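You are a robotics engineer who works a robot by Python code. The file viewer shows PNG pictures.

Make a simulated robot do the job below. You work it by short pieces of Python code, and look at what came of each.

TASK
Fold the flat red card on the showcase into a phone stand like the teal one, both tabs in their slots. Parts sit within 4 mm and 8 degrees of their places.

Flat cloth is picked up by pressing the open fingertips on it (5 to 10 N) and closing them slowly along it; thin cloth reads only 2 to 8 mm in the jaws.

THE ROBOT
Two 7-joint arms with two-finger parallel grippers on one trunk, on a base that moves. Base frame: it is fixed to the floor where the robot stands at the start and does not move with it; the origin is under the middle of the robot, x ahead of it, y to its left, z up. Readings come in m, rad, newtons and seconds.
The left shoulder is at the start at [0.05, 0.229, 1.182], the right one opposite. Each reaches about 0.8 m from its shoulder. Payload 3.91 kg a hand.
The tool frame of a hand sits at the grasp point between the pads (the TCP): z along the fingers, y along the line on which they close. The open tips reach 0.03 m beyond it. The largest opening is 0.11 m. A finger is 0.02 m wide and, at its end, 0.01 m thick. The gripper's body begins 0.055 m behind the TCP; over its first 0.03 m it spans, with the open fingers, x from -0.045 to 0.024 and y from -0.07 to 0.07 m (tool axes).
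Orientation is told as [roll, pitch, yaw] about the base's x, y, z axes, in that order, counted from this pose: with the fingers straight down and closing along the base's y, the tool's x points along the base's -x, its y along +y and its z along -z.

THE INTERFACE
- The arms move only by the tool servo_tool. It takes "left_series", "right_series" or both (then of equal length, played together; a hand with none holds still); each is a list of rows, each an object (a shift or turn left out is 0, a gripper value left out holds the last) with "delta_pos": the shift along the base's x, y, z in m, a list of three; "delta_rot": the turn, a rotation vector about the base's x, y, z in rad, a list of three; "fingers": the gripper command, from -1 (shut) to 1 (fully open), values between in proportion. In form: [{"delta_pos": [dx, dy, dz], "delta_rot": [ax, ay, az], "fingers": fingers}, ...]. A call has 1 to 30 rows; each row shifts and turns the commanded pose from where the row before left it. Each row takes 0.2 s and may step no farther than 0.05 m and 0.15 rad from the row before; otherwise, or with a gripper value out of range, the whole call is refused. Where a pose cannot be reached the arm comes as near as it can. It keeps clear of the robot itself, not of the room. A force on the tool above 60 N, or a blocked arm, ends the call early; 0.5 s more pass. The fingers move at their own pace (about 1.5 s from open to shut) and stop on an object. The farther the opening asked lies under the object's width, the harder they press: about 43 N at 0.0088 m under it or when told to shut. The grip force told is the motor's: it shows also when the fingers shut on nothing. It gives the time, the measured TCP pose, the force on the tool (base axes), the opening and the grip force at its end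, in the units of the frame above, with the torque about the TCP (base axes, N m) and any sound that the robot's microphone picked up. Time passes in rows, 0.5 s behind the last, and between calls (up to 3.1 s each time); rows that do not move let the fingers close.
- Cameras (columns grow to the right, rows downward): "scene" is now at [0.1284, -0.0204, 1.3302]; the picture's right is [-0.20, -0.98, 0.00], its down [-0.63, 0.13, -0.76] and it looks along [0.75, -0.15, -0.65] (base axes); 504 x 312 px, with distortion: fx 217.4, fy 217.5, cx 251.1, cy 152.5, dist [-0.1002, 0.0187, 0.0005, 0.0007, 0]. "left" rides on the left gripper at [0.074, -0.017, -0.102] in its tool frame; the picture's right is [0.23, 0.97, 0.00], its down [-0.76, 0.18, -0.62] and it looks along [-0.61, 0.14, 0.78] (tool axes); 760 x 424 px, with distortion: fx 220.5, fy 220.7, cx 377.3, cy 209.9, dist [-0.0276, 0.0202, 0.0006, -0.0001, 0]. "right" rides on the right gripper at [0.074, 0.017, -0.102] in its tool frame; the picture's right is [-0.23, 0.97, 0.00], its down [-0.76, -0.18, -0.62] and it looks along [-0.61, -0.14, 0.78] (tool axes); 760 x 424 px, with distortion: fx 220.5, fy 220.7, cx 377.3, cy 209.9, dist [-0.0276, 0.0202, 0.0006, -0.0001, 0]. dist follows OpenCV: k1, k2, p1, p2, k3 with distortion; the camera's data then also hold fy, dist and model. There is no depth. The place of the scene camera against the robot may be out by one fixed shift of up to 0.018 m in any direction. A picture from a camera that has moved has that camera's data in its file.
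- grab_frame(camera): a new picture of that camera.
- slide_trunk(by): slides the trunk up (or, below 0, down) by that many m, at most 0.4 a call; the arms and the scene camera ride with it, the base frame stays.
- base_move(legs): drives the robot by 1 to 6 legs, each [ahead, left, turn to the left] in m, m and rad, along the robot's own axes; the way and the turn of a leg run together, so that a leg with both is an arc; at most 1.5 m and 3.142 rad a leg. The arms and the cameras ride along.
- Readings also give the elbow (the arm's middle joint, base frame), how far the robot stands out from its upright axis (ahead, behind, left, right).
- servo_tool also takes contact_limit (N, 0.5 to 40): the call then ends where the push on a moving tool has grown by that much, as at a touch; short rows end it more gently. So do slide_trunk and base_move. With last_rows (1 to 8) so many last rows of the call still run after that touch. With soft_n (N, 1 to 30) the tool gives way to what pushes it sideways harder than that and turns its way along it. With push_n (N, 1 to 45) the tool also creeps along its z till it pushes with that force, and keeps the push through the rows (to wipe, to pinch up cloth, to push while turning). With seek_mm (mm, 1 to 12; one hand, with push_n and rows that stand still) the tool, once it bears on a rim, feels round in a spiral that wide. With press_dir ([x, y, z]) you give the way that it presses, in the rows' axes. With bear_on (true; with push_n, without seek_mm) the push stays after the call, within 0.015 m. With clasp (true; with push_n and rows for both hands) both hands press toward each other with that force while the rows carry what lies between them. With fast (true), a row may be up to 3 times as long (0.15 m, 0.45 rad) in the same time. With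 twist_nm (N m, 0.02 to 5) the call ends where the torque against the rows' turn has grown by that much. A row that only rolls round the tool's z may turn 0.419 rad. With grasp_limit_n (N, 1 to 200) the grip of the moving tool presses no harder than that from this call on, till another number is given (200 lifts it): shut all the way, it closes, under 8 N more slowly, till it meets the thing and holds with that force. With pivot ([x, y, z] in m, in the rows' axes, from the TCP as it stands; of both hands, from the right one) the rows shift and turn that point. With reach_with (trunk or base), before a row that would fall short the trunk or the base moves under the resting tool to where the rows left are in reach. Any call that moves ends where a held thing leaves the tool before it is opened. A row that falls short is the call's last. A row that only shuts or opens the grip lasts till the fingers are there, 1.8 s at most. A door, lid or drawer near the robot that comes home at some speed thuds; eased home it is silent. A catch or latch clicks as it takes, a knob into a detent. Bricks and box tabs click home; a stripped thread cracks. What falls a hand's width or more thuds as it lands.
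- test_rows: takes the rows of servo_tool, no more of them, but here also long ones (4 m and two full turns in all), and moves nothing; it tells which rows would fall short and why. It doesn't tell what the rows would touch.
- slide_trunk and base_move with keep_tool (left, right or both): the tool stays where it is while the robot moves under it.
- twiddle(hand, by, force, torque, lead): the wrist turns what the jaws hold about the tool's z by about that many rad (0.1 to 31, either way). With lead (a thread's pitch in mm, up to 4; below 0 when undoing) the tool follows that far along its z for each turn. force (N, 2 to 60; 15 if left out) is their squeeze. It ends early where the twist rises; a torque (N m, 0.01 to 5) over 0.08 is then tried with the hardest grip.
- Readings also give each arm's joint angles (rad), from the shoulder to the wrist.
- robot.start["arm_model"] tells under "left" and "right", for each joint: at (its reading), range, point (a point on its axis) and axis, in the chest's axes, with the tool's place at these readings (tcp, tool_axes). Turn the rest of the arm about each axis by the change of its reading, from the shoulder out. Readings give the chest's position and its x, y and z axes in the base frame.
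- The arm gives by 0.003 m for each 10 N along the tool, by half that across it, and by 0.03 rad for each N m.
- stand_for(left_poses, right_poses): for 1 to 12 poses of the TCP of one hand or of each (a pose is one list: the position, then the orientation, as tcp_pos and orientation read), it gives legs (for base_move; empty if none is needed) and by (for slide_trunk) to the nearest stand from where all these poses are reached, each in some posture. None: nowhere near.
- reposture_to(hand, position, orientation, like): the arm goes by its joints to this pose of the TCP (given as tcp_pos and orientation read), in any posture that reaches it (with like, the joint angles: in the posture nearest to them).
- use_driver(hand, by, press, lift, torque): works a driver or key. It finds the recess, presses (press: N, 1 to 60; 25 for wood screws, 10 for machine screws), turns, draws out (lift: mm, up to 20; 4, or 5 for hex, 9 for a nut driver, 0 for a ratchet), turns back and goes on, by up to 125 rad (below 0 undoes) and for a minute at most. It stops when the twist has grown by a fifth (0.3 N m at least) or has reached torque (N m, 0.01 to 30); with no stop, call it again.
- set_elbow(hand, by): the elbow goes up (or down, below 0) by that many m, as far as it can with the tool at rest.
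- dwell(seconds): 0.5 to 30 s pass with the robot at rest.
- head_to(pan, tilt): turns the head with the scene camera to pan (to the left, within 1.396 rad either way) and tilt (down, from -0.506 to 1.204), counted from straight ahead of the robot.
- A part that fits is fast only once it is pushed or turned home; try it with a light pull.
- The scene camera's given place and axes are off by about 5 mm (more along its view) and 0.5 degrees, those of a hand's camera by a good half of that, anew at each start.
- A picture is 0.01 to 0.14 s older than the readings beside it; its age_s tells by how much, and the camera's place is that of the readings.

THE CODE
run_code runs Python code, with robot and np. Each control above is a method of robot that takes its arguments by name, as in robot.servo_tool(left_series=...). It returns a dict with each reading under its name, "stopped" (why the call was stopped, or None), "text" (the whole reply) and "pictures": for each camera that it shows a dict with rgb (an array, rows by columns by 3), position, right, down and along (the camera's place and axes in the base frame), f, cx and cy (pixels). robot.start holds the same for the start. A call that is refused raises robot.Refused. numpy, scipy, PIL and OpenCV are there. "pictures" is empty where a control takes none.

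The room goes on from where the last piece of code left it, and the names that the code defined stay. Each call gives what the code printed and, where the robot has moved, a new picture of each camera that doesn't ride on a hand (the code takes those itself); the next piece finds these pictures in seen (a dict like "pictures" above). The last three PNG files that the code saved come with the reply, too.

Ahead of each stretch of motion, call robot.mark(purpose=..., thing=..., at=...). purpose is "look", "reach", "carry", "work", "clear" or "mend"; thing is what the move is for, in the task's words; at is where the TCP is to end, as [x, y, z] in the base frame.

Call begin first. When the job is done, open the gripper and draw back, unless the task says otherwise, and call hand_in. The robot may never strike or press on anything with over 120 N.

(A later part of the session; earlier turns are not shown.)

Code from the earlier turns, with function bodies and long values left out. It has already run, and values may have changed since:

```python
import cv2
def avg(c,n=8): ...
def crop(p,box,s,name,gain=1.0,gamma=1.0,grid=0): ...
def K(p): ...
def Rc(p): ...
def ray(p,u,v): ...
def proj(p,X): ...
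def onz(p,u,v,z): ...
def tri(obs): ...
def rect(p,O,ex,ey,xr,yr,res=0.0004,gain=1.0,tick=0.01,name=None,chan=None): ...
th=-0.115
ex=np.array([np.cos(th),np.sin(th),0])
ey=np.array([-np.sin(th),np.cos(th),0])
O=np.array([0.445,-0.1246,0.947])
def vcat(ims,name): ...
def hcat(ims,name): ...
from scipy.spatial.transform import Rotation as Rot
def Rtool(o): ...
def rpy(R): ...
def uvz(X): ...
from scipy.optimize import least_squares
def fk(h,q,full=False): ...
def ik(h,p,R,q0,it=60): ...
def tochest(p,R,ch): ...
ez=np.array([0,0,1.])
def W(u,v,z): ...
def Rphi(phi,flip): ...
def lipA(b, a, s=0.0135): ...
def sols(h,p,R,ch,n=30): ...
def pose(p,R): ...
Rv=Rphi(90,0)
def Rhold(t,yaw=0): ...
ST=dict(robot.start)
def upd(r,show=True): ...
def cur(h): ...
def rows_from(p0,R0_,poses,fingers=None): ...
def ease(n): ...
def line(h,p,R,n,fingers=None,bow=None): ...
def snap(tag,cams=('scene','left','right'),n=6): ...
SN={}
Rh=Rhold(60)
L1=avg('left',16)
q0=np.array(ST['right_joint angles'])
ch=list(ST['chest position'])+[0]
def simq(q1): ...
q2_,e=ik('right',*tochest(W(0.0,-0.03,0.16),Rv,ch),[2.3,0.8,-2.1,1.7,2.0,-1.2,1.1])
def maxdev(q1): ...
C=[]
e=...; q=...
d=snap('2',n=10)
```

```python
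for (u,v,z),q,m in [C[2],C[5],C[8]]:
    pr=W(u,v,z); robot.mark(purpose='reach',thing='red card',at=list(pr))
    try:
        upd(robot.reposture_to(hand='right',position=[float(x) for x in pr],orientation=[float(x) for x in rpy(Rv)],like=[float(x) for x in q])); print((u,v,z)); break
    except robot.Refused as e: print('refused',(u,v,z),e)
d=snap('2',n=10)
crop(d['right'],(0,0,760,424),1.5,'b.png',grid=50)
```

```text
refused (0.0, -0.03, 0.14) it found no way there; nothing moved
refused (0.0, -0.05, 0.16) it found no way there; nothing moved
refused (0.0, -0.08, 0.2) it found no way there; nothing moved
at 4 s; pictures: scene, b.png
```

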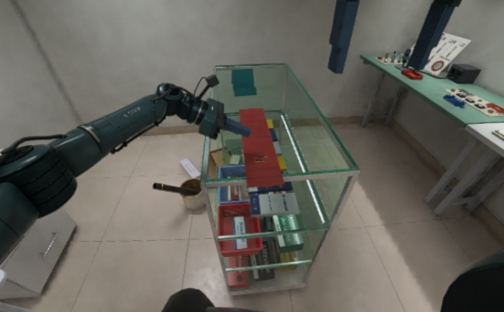

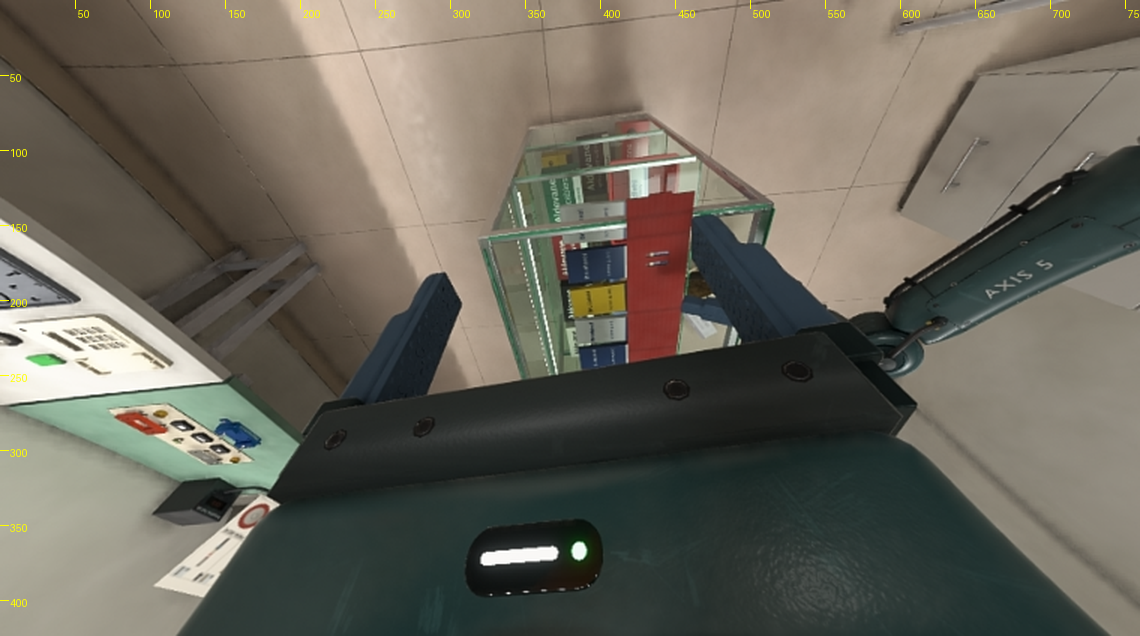

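```python
p0,Ra=cur('right')
for (u,v,z) in [(0,0,0.09),(0,-0.05,0.16),(0,-0.1,0.2),(0.09,0,0.025)]:
    print((u,v,z),robot.test_rows(right_series=rows_from(p0,Ra,[(W(u,v,z),Rv)]))['text'])
C=[]
for P_ in [(0.42,-0.25,1.15),(0.40,-0.30,1.15),(0.38,-0.35,1.2),(0.35,-0.25,1.15),(0.35,-0.2,1.1),(0.33,-0.3,1.2),(0.35,-0.42,1.2)]:
    for seed in [[1.6,0.9,-1.5,1.8,2.0,-1.4,1.1],[2.3,0.9,-2.2,1.8,2.1,-1.3,1.1],[2.7,0.9,-2.45,1.8,2.1,-1.3,1.1]]:
        q,e=ik('right',*tochest(np.array(P_),Rv,ch),seed)
        tilt=max(np.degrees(np.arccos(-fk('right',q0+(q-q0)*s)[1][2,2])) for s in np.linspace(0.1,.9,9))
        C.append((P_,q,round(maxdev(q),3),round(tilt),round(e,4))); print(*C[-1])
```

```text
(0, 0, 0.09) every row is in reach
(0, -0.05, 0.16) every row is in reach
(0, -0.1, 0.2) every row is in reach
(0.09, 0, 0.025) right hand would fall short: row 1 (row 1: joint 1, 2 at its end (1 is at the shoulder); short by 0.082 m and 0.035 rad; another posture of the arm reaches the last pose; with reach_with the robot looks for a place from which the rows are in reach)
(0.42, -0.25, 1.15) [ 1.9205  0.951  -1.5019  1.8364  1.8689 -1.8532  1.0503] 0.191 26 0.0
(0.42, -0.25, 1.15) [ 2.4288  0.865  -2.1652  1.8365  2.0976 -1.5488  0.9167] 0.179 38 0.0
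(0.42, -0.25, 1.15) [ 2.583   0.775  -2.3886  1.8364  2.2087 -1.4297  0.8381] 0.171 43 0.0
(0.4, -0.3, 1.15) [ 1.9244  1.1069 -1.4838  1.8892  1.8591 -1.8986  0.9523] 0.167 22 0.0
(0.4, -0.3, 1.15) [ 2.499   1.0263 -2.2079  1.8891  2.0434 -1.6253  0.8415] 0.16 33 0.0001
(0.4, -0.3, 1.15) [ 2.6753  0.9322 -2.4576  1.8891  2.1409 -1.5036  0.7717] 0.153 38 0.0
(0.38, -0.35, 1.2) [ 2.2323  1.1867 -1.6926  1.8116  1.9458 -1.9834  0.8039] 0.129 24 0.0
(0.38, -0.35, 1.2) [ 2.6252  1.1241 -2.1916  1.8115  2.0525 -1.8247  0.7272] 0.124 31 0.0
(0.38, -0.35, 1.2) [ 2.8244  1.0341 -2.4736  1.8114  2.1402 -1.7089  0.6587] 0.116 36 0.0
(0.35, -0.25, 1.15) [ 1.9739  1.0846 -1.475   2.0969  1.9736 -1.8573  1.1955] 0.164 23 0.0
(0.35, -0.25, 1.15) [ 2.5634  1.0053 -2.1752  2.0969  2.1226 -1.58    1.0512] 0.16 34 0.0
(0.35, -0.25, 1.15) [ 2.7494  0.9103 -2.415   2.0969  2.2068 -1.4581  0.9688] 0.155 38 0.0
(0.35, -0.2, 1.1) [ 1.8857  0.9693 -1.5358  2.1732  1.8869 -1.7096  1.3443] 0.172 24 0.0
(0.35, -0.2, 1.1) [ 2.4416  0.8668 -2.1808  2.1732  2.0696 -1.3788  1.2022] 0.161 36 0.0
(0.35, -0.2, 1.1) [ 2.607   0.7689 -2.3859  2.1732  2.1665 -1.2474  1.1195] 0.155 41 0.0
(0.33, -0.3, 1.2) [ 2.196   1.1946 -1.5542  2.0319  2.0735 -1.9865  1.0625] 0.123 23 0.0
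(0.33, -0.3, 1.2) [ 2.7084  1.1331 -2.1642  2.0319  2.163  -1.8018  0.9441] 0.122 31 0.0
(0.33, -0.3, 1.2) [ 2.924   1.0424 -2.4436  2.0321  2.23   -1.6893  0.8619] 0.117 35 0.0001
(0.35, -0.42, 1.2) [ 2.731   1.3188 -2.2201  1.795   1.9357 -1.9861  0.5784] 0.097 25 0.0
(0.35, -0.42, 1.2) [ 2.7333  1.3183 -2.2229  1.795   1.9362 -1.9854  0.5782] 0.097 25 0.0
(0.35, -0.42, 1.2) [ 2.9459  1.2584 -2.4968  1.795   1.9896 -1.9054  0.5426] 0.092 29 0.0
at 4 s; pictures: scene
```

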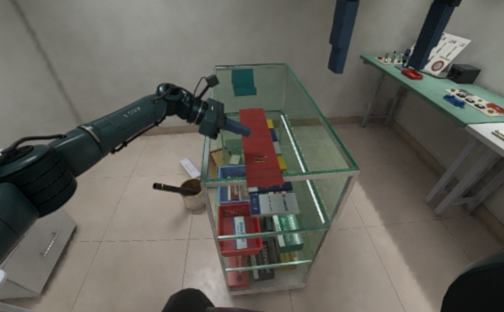

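```python
cands=[(C[i][0],C[i][1]) for i in [1,4,13,10,12,3,7,16]]+[(tuple(W(0,-0.03,0.14)),None)]
for P_,q in cands:
    robot.mark(purpose='reach',thing='red card',at=[float(x) for x in P_])
    kw={} if q is None else dict(like=[float(x) for x in q])
    try:
        upd(robot.reposture_to(hand='right',position=[float(x) for x in P_],orientation=[float(x) for x in rpy(Rv)],**kw)); print(P_,q); break
    except robot.Refused as e: print('refused',P_,e)
d=snap('2',n=10)
crop(d['right'],(0,0,760,424),1.5,'b.png',grid=50)
```

```text
time: 9.7
left_tcp_pos: [0.5911, -0.0888, 1.0111]
left_orientation: [0.006, 1.047, 1.461]
left_ft_force: [-0.7, -0.6, 0.3]
left_torque: [0.02, 0.01, 0.03]
left_finger_gap: 0.0
left_finger_force: 31.2
left_joint angles: [1.401, 0.08, -1.475, 0.707, -0.724, 1.093, -1.367]
left_elbow: [0.357, 0.2328, 1.129]
right_tcp_pos: [0.4206, -0.2513, 1.15]
right_orientation: [0.001, 0.003, -0.118]
right_ft_force: [0.4, 0.1, 0.2]
right_torque: [0.0, -0.05, 0.02]
right_finger_gap: 0.11
right_finger_force: 0.0
right_joint angles: [2.367, 0.887, -2.082, 1.831, 2.066, -1.59, 0.941]
right_elbow: [0.2027, -0.4562, 1.3241]
trunk travel left (down, up): [-0.402, 0.101]
robot x, y, heading: [0.0002, 0.0005, 0.002]
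stands out: [0.659, 0.295, 0.299, 0.53]
chest position: [0.0006, 0.0005, 1.1816]
chest axes: [[1.0, 0.0, 0.0], [0.0, 1.0, 0.0001], [0.0, -0.0001, 1.0]]
head pan, tilt: [-0.202, 0.705]
(0.42, -0.25, 1.15) [ 2.4288  0.865  -2.1652  1.8365  2.0976 -1.5488  0.9167]
at 10 s; pictures: scene, b.png
```

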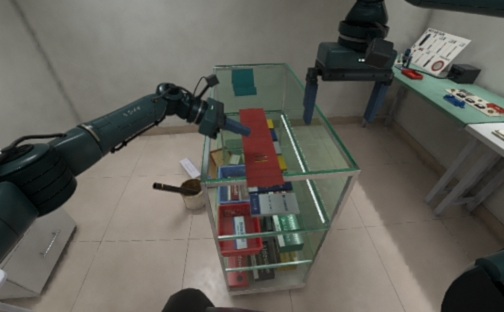

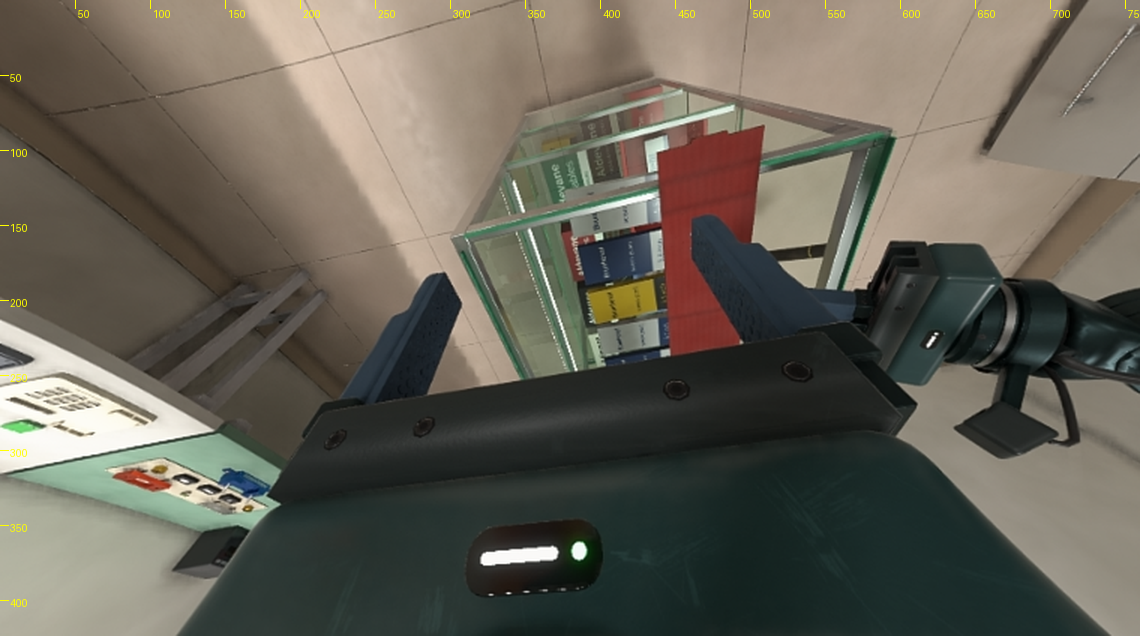

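```python
pr=W(0.004,0,0.03+0.025)
ph=W(0.146,0.032,0)-Rh@np.array([-0.01,0,0.03])
rr=line('right',pr,Rv,9); rl=line('left',ph+ez*0.008,Rh,9)
print(robot.test_rows(right_series=rr,left_series=rl)['text'])
robot.mark(purpose='reach',thing='red card',at=list(pr))
upd(robot.servo_tool(right_series=rr,left_series=rl),False)
def brief(r=None):
    if r is not None: print('stopped:',r['stopped'],[l for l in r['text'].split('\n') if ':' not in l or 'sound' in l or 'micro' in l])
    for h in ['left','right']:
        print(h,'uvz',np.round(uvz(ST[h+'_tcp_pos'])*1000,1),ST[h+'_orientation'],'F',ST[h+'_ft_force'],'T',ST[h+'_torque'],'gap',ST[h+'_finger_gap'],ST[h+'_finger_force'])
brief()
d=snap('3',n=10)
robot.mark(purpose='reach',thing='red card',at=list(ph-ez*0.006))
r=upd(robot.servo_tool(left_series=[dict(delta_pos=[0,0,-0.0015])]*16,contact_limit=3))
brief(r)
d=snap('4',n=10)
crop(d['left'],(0,0,760,424),2,'a.png',grid=50);crop(d['right'],(0,0,760,424),2,'b.png',grid=50)
```

```text
every row is in reach
left uvz [146.2  54.2  32.1] [0.006, 1.047, 1.461] F [-0.6, 0.3, 0.5] T [-0.02, -0.01, 0.0] gap 0.0 31.1
right uvz [ 3.5  2.  55.8] [-0.002, -0.004, -0.11] F [-0.2, -0.5, -0.1] T [-0.01, 0.03, -0.01] gap 0.11 0.1
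time: 14.7
left_tcp_pos: [0.597, -0.0882, 0.9652]
left_orientation: [0.006, 1.047, 1.461]
left_ft_force: [0.8, 0.2, 0.5]
left_torque: [0.0, 0.02, -0.01]
left_finger_gap: 0.0
left_finger_force: 31.0
left_joint angles: [1.328, 0.007, -1.461, 0.543, -0.726, 1.127, -1.489]
left_elbow: [0.3522, 0.2125, 1.1101]
right_tcp_pos: [0.4484, -0.1234, 1.0032]
right_orientation: [0.0, -0.004, -0.11]
right_ft_force: [-0.2, 0.0, 0.2]
right_torque: [0.02, -0.01, 0.0]
right_finger_gap: 0.11
right_finger_force: 0.1
right_joint angles: [2.03, 0.513, -2.126, 1.796, 1.909, -1.196, 1.216]
right_elbow: [0.3052, -0.3653, 1.2933]
left joints allow a turn about the tool's z of: [1.571, -4.712]
trunk travel left (down, up): [-0.402, 0.101]
robot x, y, heading: [0.0002, 0.0005, 0.002]
stands out: [0.664, 0.295, 0.295, 0.436]
chest position: [0.0005, 0.0006, 1.1819]
chest axes: [[1.0, 0.0, 0.0001], [0.0, 1.0, 0.0], [-0.0001, 0.0, 1.0]]
head pan, tilt: [-0.202, 0.705]
stopped in row 12 (left hand): the force on the tool changed by as much as was asked; the commanded pose now lies on the row's line, as far along as the tool got
stopped: stopped in row 12 (left hand): the force on the tool changed by as much as was asked; the commanded pose now lies on the row's line, as far along as the tool got []
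left uvz [146.8  53.6  18.2] [0.006, 1.047, 1.461] F [0.8, 0.2, 0.5] T [0.0, 0.02, -0.01] gap 0.0 31.0
right uvz [ 3.2  1.6 56.2] [0.0, -0.004, -0.11] F [-0.2, 0.0, 0.2] T [0.02, -0.01, 0.0] gap 0.11 0.1
at 15 s; pictures: scene, a.png, b.png
```

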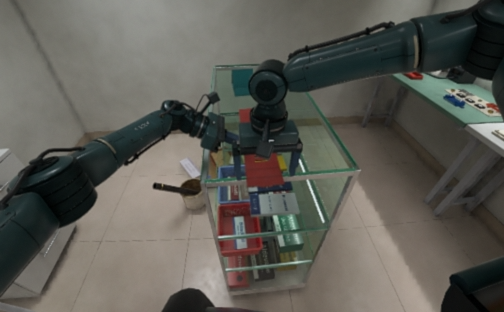

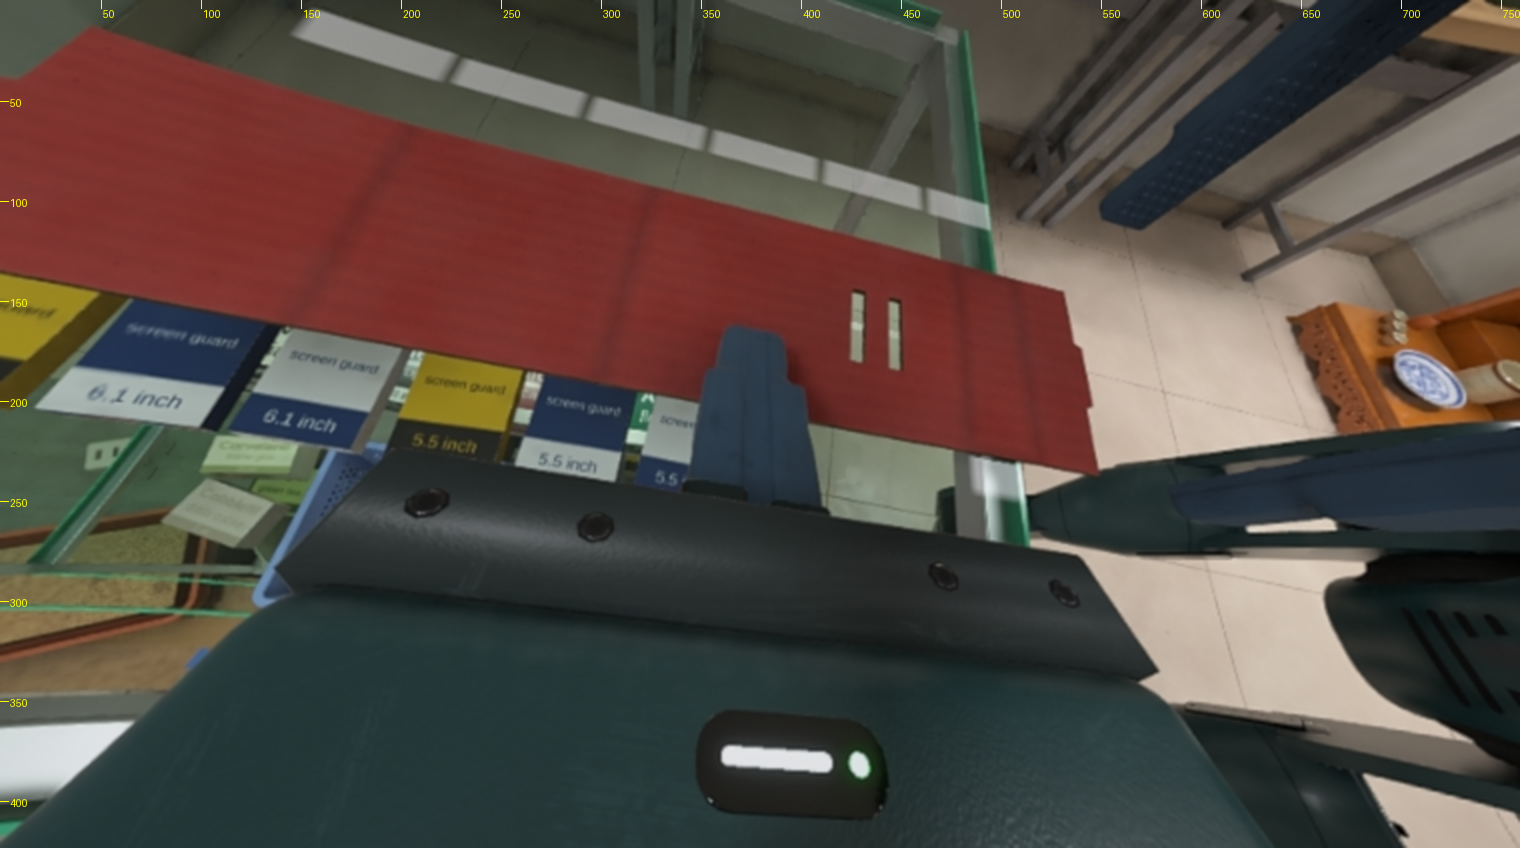

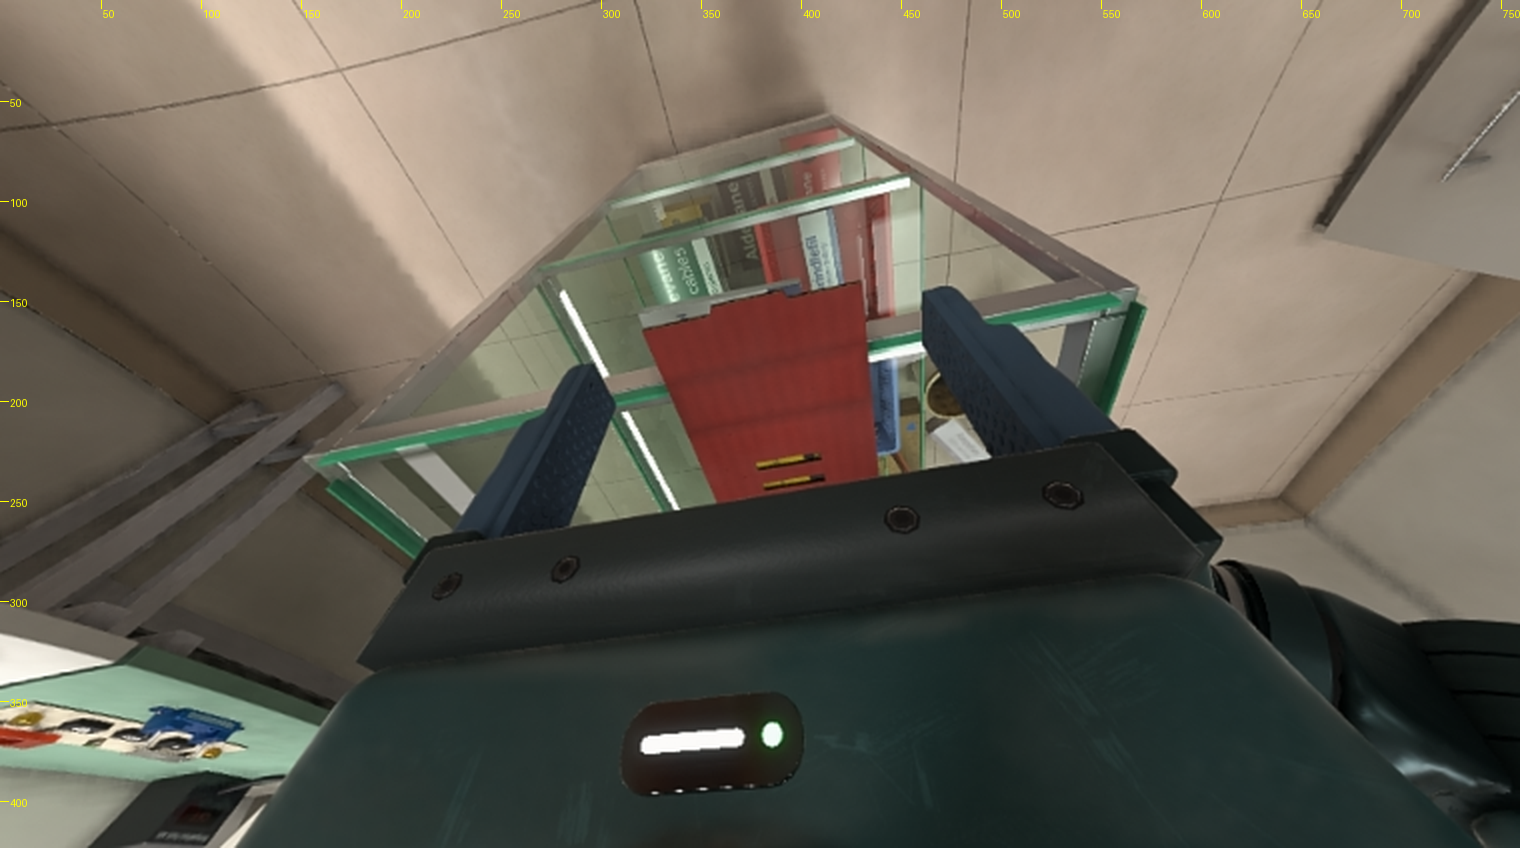

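```python
robot.mark(purpose='work',thing='red card',at=list(cur('left')[0]))
r=upd(robot.servo_tool(left_series=[dict(delta_pos=[0,0,0])]*4,push_n=14,press_dir=[0,0,-1],bear_on=True),False)
brief(r); print(r['text'][-400:])
d=snap('5',n=14)
crop(d['left'],(410,70,640,270),6,'a.png',gain=1.5,grid=10);crop(d['right'],(270,125,500,260),7,'b.png',gain=1.4,grid=10)
```

```text
stopped: None []
left uvz [146.6  52.6  16.5] [-0.019, 1.066, 1.443] F [-0.8, -0.2, 14.7] T [-0.27, 0.06, 0.02] gap 0.0 31.3
right uvz [ 2.   0.7 56. ] [0.0, -0.006, -0.11] F [0.4, 0.3, 0.1] T [0.0, 0.03, -0.02] gap 0.11 0.0
-1.196, 1.216]
right_elbow: [0.3052, -0.3653, 1.2933]
left joints allow a turn about the tool's z of: [1.571, -4.712]
trunk travel left (down, up): [-0.402, 0.101]
robot x, y, heading: [0.0002, 0.0005, 0.002]
stands out: [0.663, 0.295, 0.295, 0.435]
chest position: [0.0002, 0.0002, 1.1821]
chest axes: [[1.0, 0.0, 0.0014], [0.0, 1.0, -0.0003], [-0.0014, 0.0003, 1.0]]
head pan, tilt: [-0.202, 0.705]
at 16 s; pictures: scene, a.png, b.png
```

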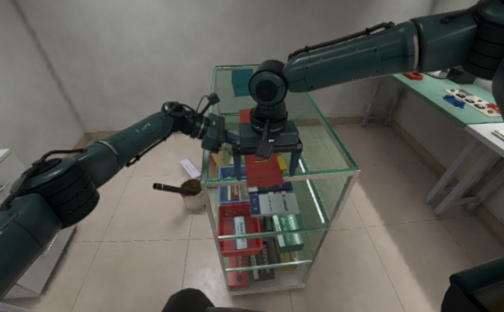

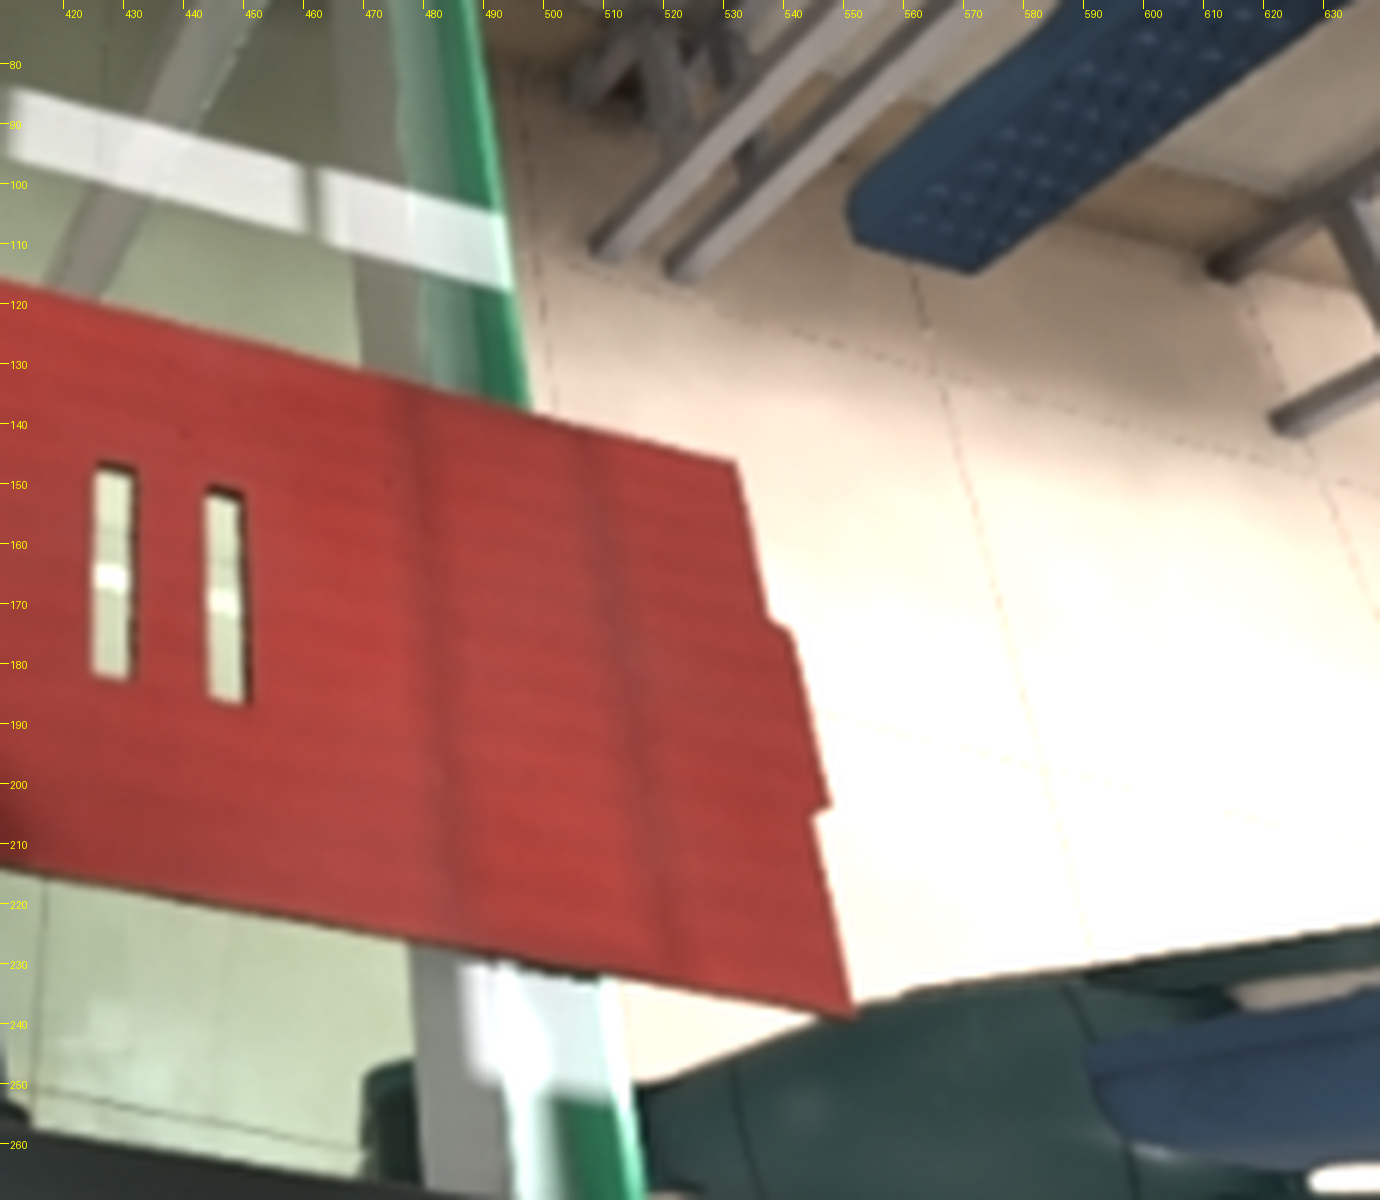

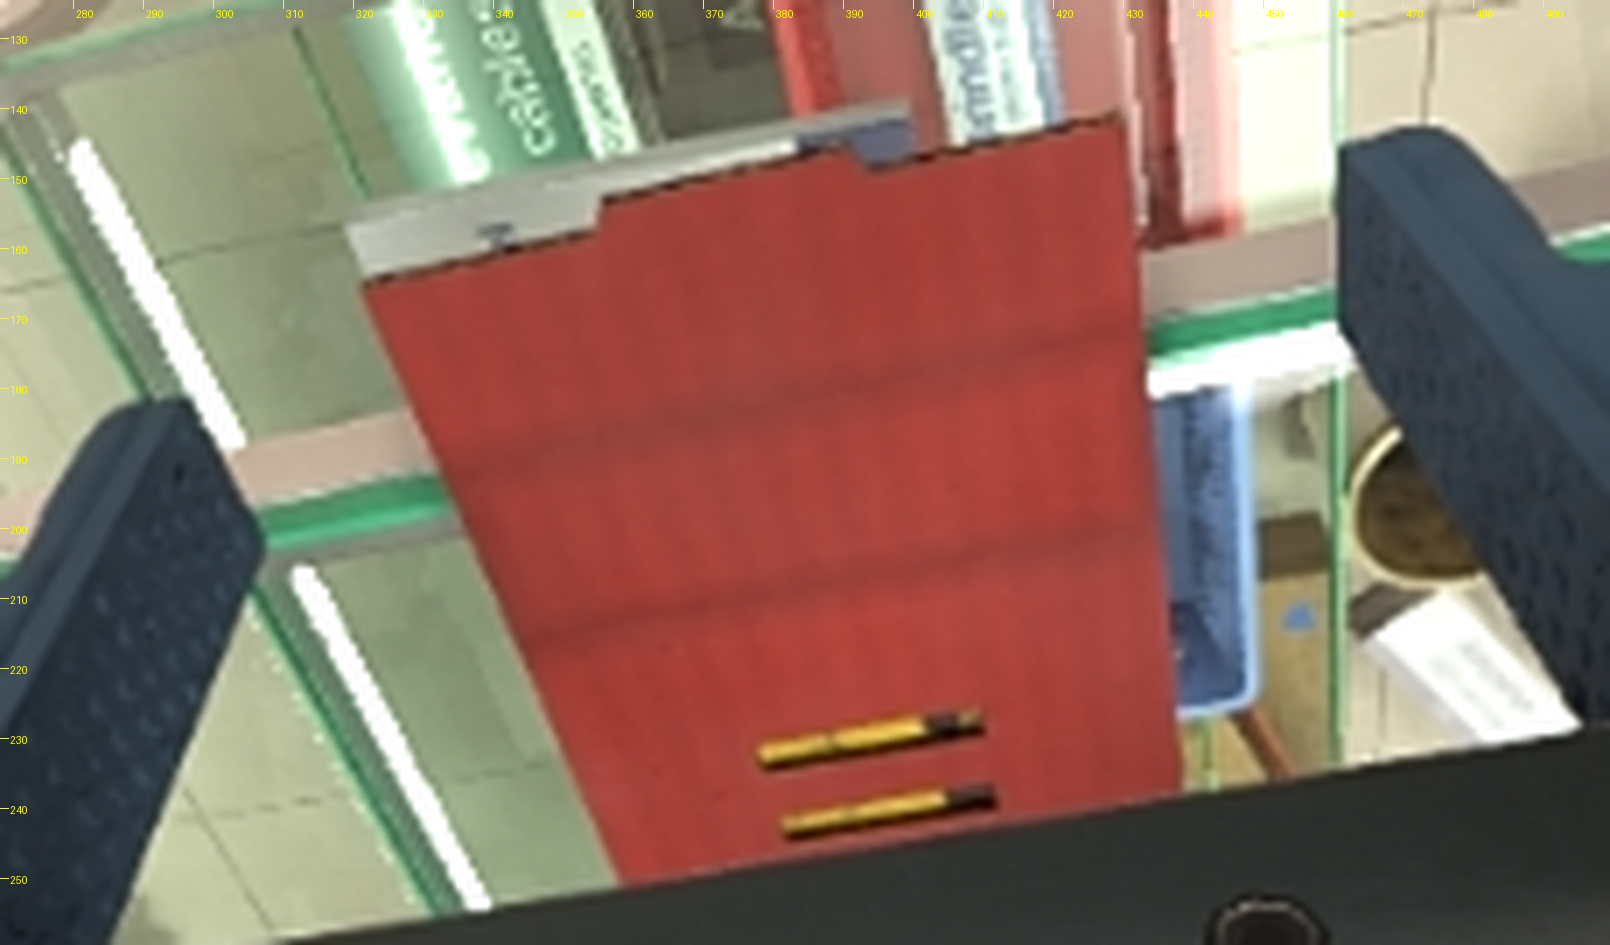

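```python
from scipy.ndimage import map_coordinates
def projn(p,X):
    Xc=(np.atleast_2d(X)-p['position'])@p['Rm'].T
    x=Xc[:,0]/Xc[:,2]; y=Xc[:,1]/Xc[:,2]; r2=x*x+y*y
    k1,k2,p1,p2,k3=p['dist']; f=1+k1*r2+k2*r2*r2
    return np.c_[p['f']*(x*f+2*p1*x*y+p2*(r2+2*x*x))+p['cx'],p['fy']*(y*f+p1*(r2+2*y*y)+2*p2*x*y)+p['cy']]
def rv(a): return cv2.Rodrigues(np.array(a,float))[0]
def cam(p,he=np.zeros(6),dn=np.zeros(6)):
    q=dict(p); R=Rc(p); d=np.array(he)+np.array(dn)
    q['position']=np.array(p['position'])+R.T@d[:3]; Rn=rv(d[3:]).T@R
    q['Rm']=Rn; q['right'],q['down'],q['along']=Rn; return q
# nominal camera-in-tool from readings
NOM={}
for h,k in [('left','L'),('right','R')]:
    ts=[];Rs=[]
    for tag,d in SN.items():
        t,Rt=d[k]; ts.append(Rt.T@(d[h]['position']-t)); Rs.append(Rc(d[h])@Rt)
    print(h,np.round(np.array(ts)*1000,1).tolist())
    Rm=np.mean(Rs,0); NOM[h]=dict(SN['0'][h],position=np.mean(ts,0),right=Rm[0],down=Rm[1],along=Rm[2])
    print(np.round([Rot.from_matrix(R@Rc(NOM[h]).T).as_rotvec()*1000 for R in Rs],1).tolist())
ims=[]
for tag,h in [('1','left'),('4','left'),('5','left'),('2','right'),('4','right'),('5','right')]:
    ims.append(rect(SN[tag][h],O-ez*0.0055,ex,ey,(-0.02,0.13),(-0.055,0.06),res=0.0003,gain=1.5)[0])
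hcat(ims[:3],'a.png');hcat(ims[3:],'b.png')
```

```text
left [[73.4, -16.2, -102.5], [73.0, -18.8, -103.3], [73.2, -18.8, -103.2], [73.1, -16.5, -101.5], [72.7, -16.0, -103.2], [72.8, -17.8, -103.0]]
[[-0.2, -1.3, 1.1], [-0.6, 1.0, 1.4], [0.2, 1.0, 1.1], [0.2, 0.7, 0.5], [-1.3, 0.8, -0.9], [1.6, -2.1, -3.2]]
right [[74.2, 17.8, -104.0], [74.0, 17.9, -104.1], [74.4, 17.7, -102.3], [72.0, 16.7, -101.2], [72.1, 16.7, -101.2], [73.3, 17.2, -102.7]]
[[0.6, -1.8, -0.2], [-1.4, -1.5, -0.0], [-0.3, -0.6, -2.2], [0.3, 1.8, 0.5], [1.2, 1.8, 1.1], [-0.4, 0.3, 0.9]]
at 16 s; pictures: a.png, b.png
```

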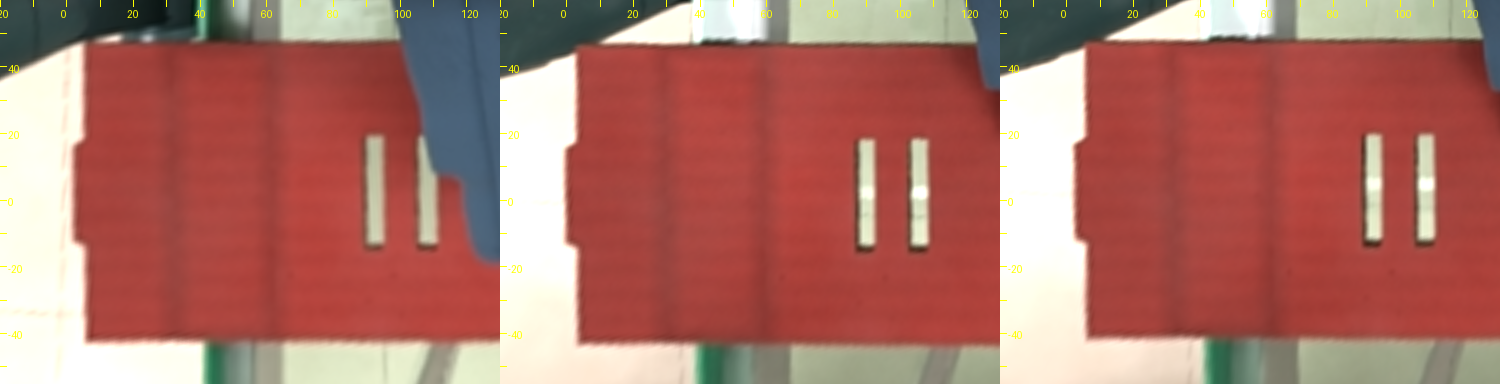

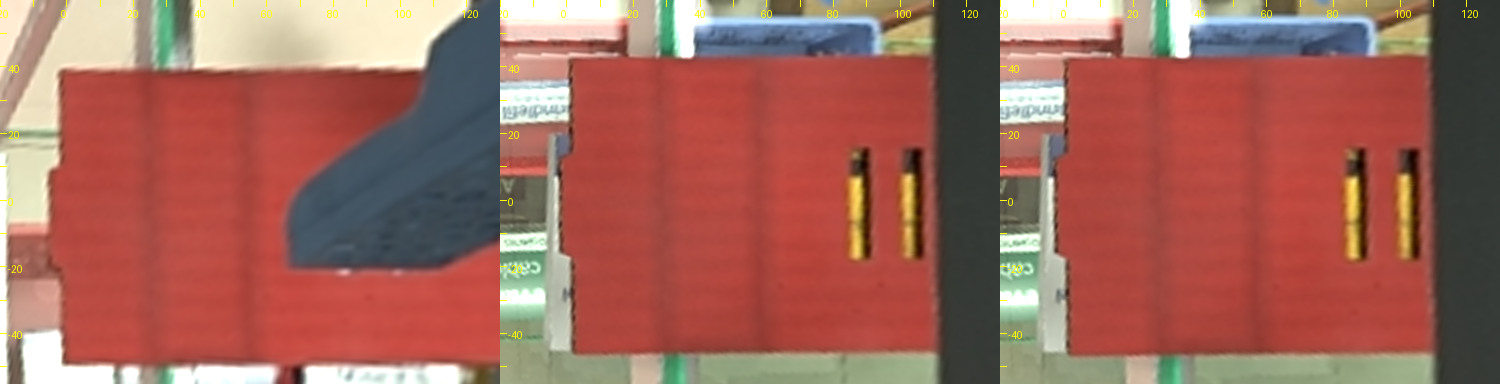

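```python
def edge_search(img,uv,nrm,rad=3.0,tang=1.5):
    s=np.arange(-rad-1,rad+1.01,0.2); tg=np.c_[-nrm[:,1],nrm[:,0]]
    prof=0
    ts=np.linspace(-tang,tang,5)
    for t in ts:
        pts=uv[:,None,:]+s[None,:,None]*nrm[:,None,:]+t*tg[:,None,:]
        prof=prof+cv2.remap(img,pts[...,0].astype(np.float32),pts[...,1].astype(np.float32),cv2.INTER_CUBIC)/len(ts)
    g=np.linalg.norm(prof[:,6:]-prof[:,:-6],axis=2); ss=s[3:-3]
    k=g.argmax(1); out=np.zeros(len(uv))
    for i in range(len(uv)):
        w=np.clip(g[i]-0.6*g[i,k[i]],0,None)*(abs(ss-ss[k[i]])<1.1); out[i]=(w*ss).sum()/max(w.sum(),1e-9)
    return uv+out[:,None]*nrm,g.max(1)
# card model in mm: c=[w,Ltot,T,s1,s2,sw,sl,tab]
def card_edges(c):
    w,Lt,T,s1,s2,sw,sl,tab=c; E=[]
    us=np.linspace(0.008,0.992,70)*Lt
    for sg in (1,-1):
        E+= [(u,sg*w/2,0,sg) for u in us]
        for f in np.linspace(0.42,0.93,7): E+=[(0,sg*f*w/2,-1,0),(Lt,sg*f*w/2,1,0)]
    for v in np.linspace(-11,11,6):
        E+=[(-tab,v,-1,0),(Lt+tab,v,1,0)]
        for s in (s1,s2): E+=[(s-sw/2,v,1,0),(s+sw/2,v,-1,0)]
    for s in (s1,s2): E+=[(s,sl/2,0,-1),(s,-sl/2,0,1)]*2
    return np.array(E,float)
def frame(g):  # g: u,v,z (mm), yaw (mrad)
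    a=th+g[3]/1000; return W(*np.array(g[:3])/1000),np.array([[np.cos(a),-np.sin(a),0],[np.sin(a),np.cos(a),0],[0,0,1]])
def sil(p,g,c):
    E=card_edges(c); o,R=frame(g); cc=R.T@(p['position']-o)*1000
    vis=((cc[:2]-E[:,:2])*E[:,2:]).sum(1)>0
    X=np.c_[E[:,:2],-c[2]*vis]; Tn=np.c_[-E[:,3],E[:,2],0*vis]
    uv=projn(p,o+X@R.T/1000); t=projn(p,o+(X+Tn)@R.T/1000)-uv; t/=np.linalg.norm(t,axis=1)[:,None]
    ins=projn(p,o+np.c_[E[:,:2]-E[:,2:]*3.5,0*vis]@R.T/1000)
    return uv,np.c_[-t[:,1],t[:,0]],ins
def isred(img,uv):
    ok=(uv[:,0]>5)&(uv[:,0]<img.shape[1]-5)&(uv[:,1]>4)&(uv[:,1]<img.shape[0]-5)
    c=img[np.clip(uv[:,1].round().astype(int),0,img.shape[0]-1),np.clip(uv[:,0].round().astype(int),0,img.shape[1]-1)]
    return ok&(c[:,0]>1.8*c[:,1])&(c[:,0]>1.8*c[:,2])
c0=np.array([88.5,369,2,86,102,6,34,3.4])
views=[('0','left',(0.5,-3)),('1','left',(6,2.5)),('3','left',(4,2)),('4','left',(3.3,1.5)),('5','left',(6,3)),('0','right',(-0.5,-2.5)),('2','right',(-1.5,-4.5)),('4','right',(1.5,-1.5)),('5','right',(0.5,-2))]
OBS=[]
for tag,h,(du,dv) in views:
    p=SN[tag][h]; g=[du,dv,-5.5,0]; dn=np.zeros(6)
    for rad in [2.5,1.6,1.2]:
        uv,n,ins=sil(cam(p,dn),g,c0); ok=isred(p['rgb'],ins)
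        m,gm=edge_search(p['rgb'],uv,n,rad); ok&=gm>18
        f=lambda x:np.r_[((sil(cam(p,x/1000),g,c0)[0]-m)*n).sum(1)[ok]/0.3,x/4]
        s=least_squares(f,dn*1000,loss='cauchy'); dn=s.x/1000
    res=f(s.x)[:-6]*0.3; good=ok.copy(); good[ok]=abs(res)<0.9
    OBS.append((tag,h,m,n,good)); print(tag,h,good.sum(),np.round(s.x,1),np.median(abs(res)).round(2))
FR=np.array([[296.3,181.2],[307.6,202],[460.5,145.7],[460.7,171]]); FL=np.array([[571.5,115],[551.8,109.5]])
def padc(f,gap=0.11): 
    y=gap/2+f[0]/1000; z=f[1]/1000; x=f[2]/1000
    return np.array([[x,-y,z],[-x,-y,z],[x,y,z],[-x,y,z]])
def unpack(x): return x[:4],x[4:12],dict(left=x[12:18]/1000,right=x[18:24]/1000),x[24:27],x[27:30],x[30:36]/1000,x[36:].reshape(-1,6)/1000
def resid(x,parts=False):
    g,c,he,f,dg,dt,dn=unpack(x); R=[]
    for i,(tag,h,m,n,ok) in enumerate(OBS):
        gg=g+(np.array([dg[0],dg[1],0,dg[2]]) if tag=='5' else 0)
        R.append(((sil(cam(SN[tag][h],he[h],dn[i]),gg,c)[0]-m)*n).sum(1)[ok]/0.5)
    nc=cam(NOM['right'],he['right']); R.append((projn(nc,padc(f))-FR).ravel()/0.4)
    pr_=cam(SN['5']['right'],he['right'],dn[8]); Xw=(padc(f)-nc['position'])@nc['Rm'].T@pr_['Rm']+pr_['position']
    R.append((projn(cam(SN['5']['left'],he['left'],dn[4]),Xw[:2])-FL).ravel()/0.4)
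    R.append(np.r_[x[12:24]/np.tile([3,3,3,5,5,5],2),(f-[0,30,10])/[1,1,0.5],dg/[1,1,8],(g[2]+5.5)/1.0,dt*1000,(dn*1000/[.8,.8,.8,1.5,1.5,1.5]).ravel()])
    return R if parts else np.concatenate(R)
x0=np.r_[2,0,-5.5,0,c0,np.zeros(12),0,30,10,np.zeros(9),np.zeros(6*len(OBS))]
s=least_squares(resid,x0,max_nfev=15); g,cM,HE,FG,dg,dt,dn=unpack(s.x)
print('g',g,'\ncard',cM,'\nHE',HE,'\nfinger',FG,'dg',dg); print(np.round(dn*1000,1)); print([np.round(np.sqrt(np.mean(r**2)),2) for r in resid(s.x,True)])
```

```text
0 left 149 [-5.3 -3.4  3.  -1.5  5.2  2.8] 0.16
1 left 187 [  0.8  -3.6   1.1 -15.3  -3.   -0.1] 0.21
3 left 183 [  0.6  -2.4  -0.8 -12.8  -2.5  -1.6] 0.21
4 left 164 [-0.6 -0.7  2.9 -0.9  7.9  0.6] 0.14
5 left 165 [-1.6 -0.6  1.5 -0.9  7.9  1.9] 0.14
0 right 101 [ 2.4 -1.1  5.2  0.2 -2.2  2.2] 0.37
2 right 90 [ 0.3 -1.1  1.   0.5 -0.3  6.3] 0.09
4 right 77 [-0.  -0.4  0.9 -0.  -1.5  7.7] 0.11
5 right 76 [-0.1 -0.4  2.1 -1.2 -1.9  7.6] 0.1
g [ 0.503  -1.3709 -6.4957  5.0905] 
card [ 89.923  370.7786   2.2926  87.2919 103.3007   5.7984  33.7683   3.488 ] 
HE {'left': array([ 0.0019, -0.0012,  0.0015,  0.0011,  0.004 , -0.0032]), 'right': array([-0.0009, -0.0008, -0.0009, -0.0033,  0.0046,  0.0056])} 
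finger [ 0.9273 29.6423  9.3346] dg [0.0549 0.1495 0.3956]
[[-0.3  0.4 -0.4  0.  -0.4 -1.1]
 [ 1.3 -0.4  0.9 -0.3  0.2  1.8]
 [-0.4  0.1 -0.8  0.2 -1.   0. ]
 [-1.1  0.2  0.5 -0.1  0.6 -1. ]
 [ 0.6 -0.4  0.   0.3  0.9 -0. ]
 [-0.3  0.1  0.4 -0.5 -0.7 -0.5]
 [ 1.   0.9 -0.4 -0.7  1.5  0.9]
 [-0.1 -0.9 -0.8  0.5 -0.1 -0. ]
 [ 0.4  0.   0.6  0.3  0.4 -0.2]]
[np.float64(0.44), np.float64(0.38), np.float64(0.48), np.float64(0.37), np.float64(0.39), np.float64(0.64), np.float64(0.44), np.float64(0.29), np.float64(0.28), np.float64(0.37), np.float64(0.41), np.float64(0.61)]
at 16 s; pictures: none, as the robot has not moved
```

```python
Onew,Rn=frame(g); CAM={(tag,h):cam(SN[tag][h],HE[h],dn[i]) for i,(tag,h,*_) in enumerate(OBS)}
O=Onew; th=th+g[3]/1000; ex=Rn[:,0]; ey=Rn[:,1]; Rv=Rphi(90,0); print(O,th)
from scipy.ndimage import gaussian_filter1d
for key in [('1','left'),('3','left'),('5','left'),('5','right'),('2','right')]:
    im,a,xs,ys=rect(CAM[key],O,ex,ey,(0,0.37),(-0.042,-0.022),res=0.0002)
    pf=a[...,0].mean(0); pf=gaussian_filter1d(pf,5)-gaussian_filter1d(pf,25); out=[]
    for c in [27,57,193,283]:
        m=abs(xs*1000-c)<6; out.append(round(xs[m][pf[m].argmin()]*1000,1))
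    print(key,out)
NC={h:cam(NOM[h],HE[h]) for h in HE}
def tool_from_cam(p,h):
    Rt=p['Rm'].T@NC[h]['Rm']; return p['position']-Rt@NC[h]['position'],Rt
def tipinfo(t,Rt):
    return np.round(uvz(t+Rt[:,2]*0.03)*1000,1),np.round(Rn.T@Rot.from_matrix(Rt@Rv.T).as_rotvec()*1000,1)
print('vision',tipinfo(*tool_from_cam(CAM[('5','right')],'right')),'reading',tipinfo(*cur('right')))
rect(CAM[('5','left')],O,ex,ey,(-0.01,0.12),(-0.05,0.05),res=0.0001,gain=1.5,tick=0.005,name='a.png')
```

```text
[ 0.4453 -0.126   0.9405] -0.10990953624771643
('1', 'left') [np.float64(27.0), np.float64(56.4), np.float64(193.6), np.float64(283.0)]
('3', 'left') [np.float64(27.2), np.float64(56.6), np.float64(193.6), np.float64(283.0)]
('5', 'left') [np.float64(27.2), np.float64(56.6), np.float64(193.2), np.float64(282.4)]
('5', 'right') [np.float64(27.4), np.float64(56.6), np.float64(190.0), np.float64(288.8)]
('2', 'right') [np.float64(27.2), np.float64(56.6), np.float64(193.8), np.float64(281.0)]
vision (array([ 2.1,  2.3, 32.1]), array([-0.4, -5.2,  0.9])) reading (array([ 1.7,  2.1, 32.5]), array([-0. , -6. , -0.1]))
at 16 s; pictures: a.png
```

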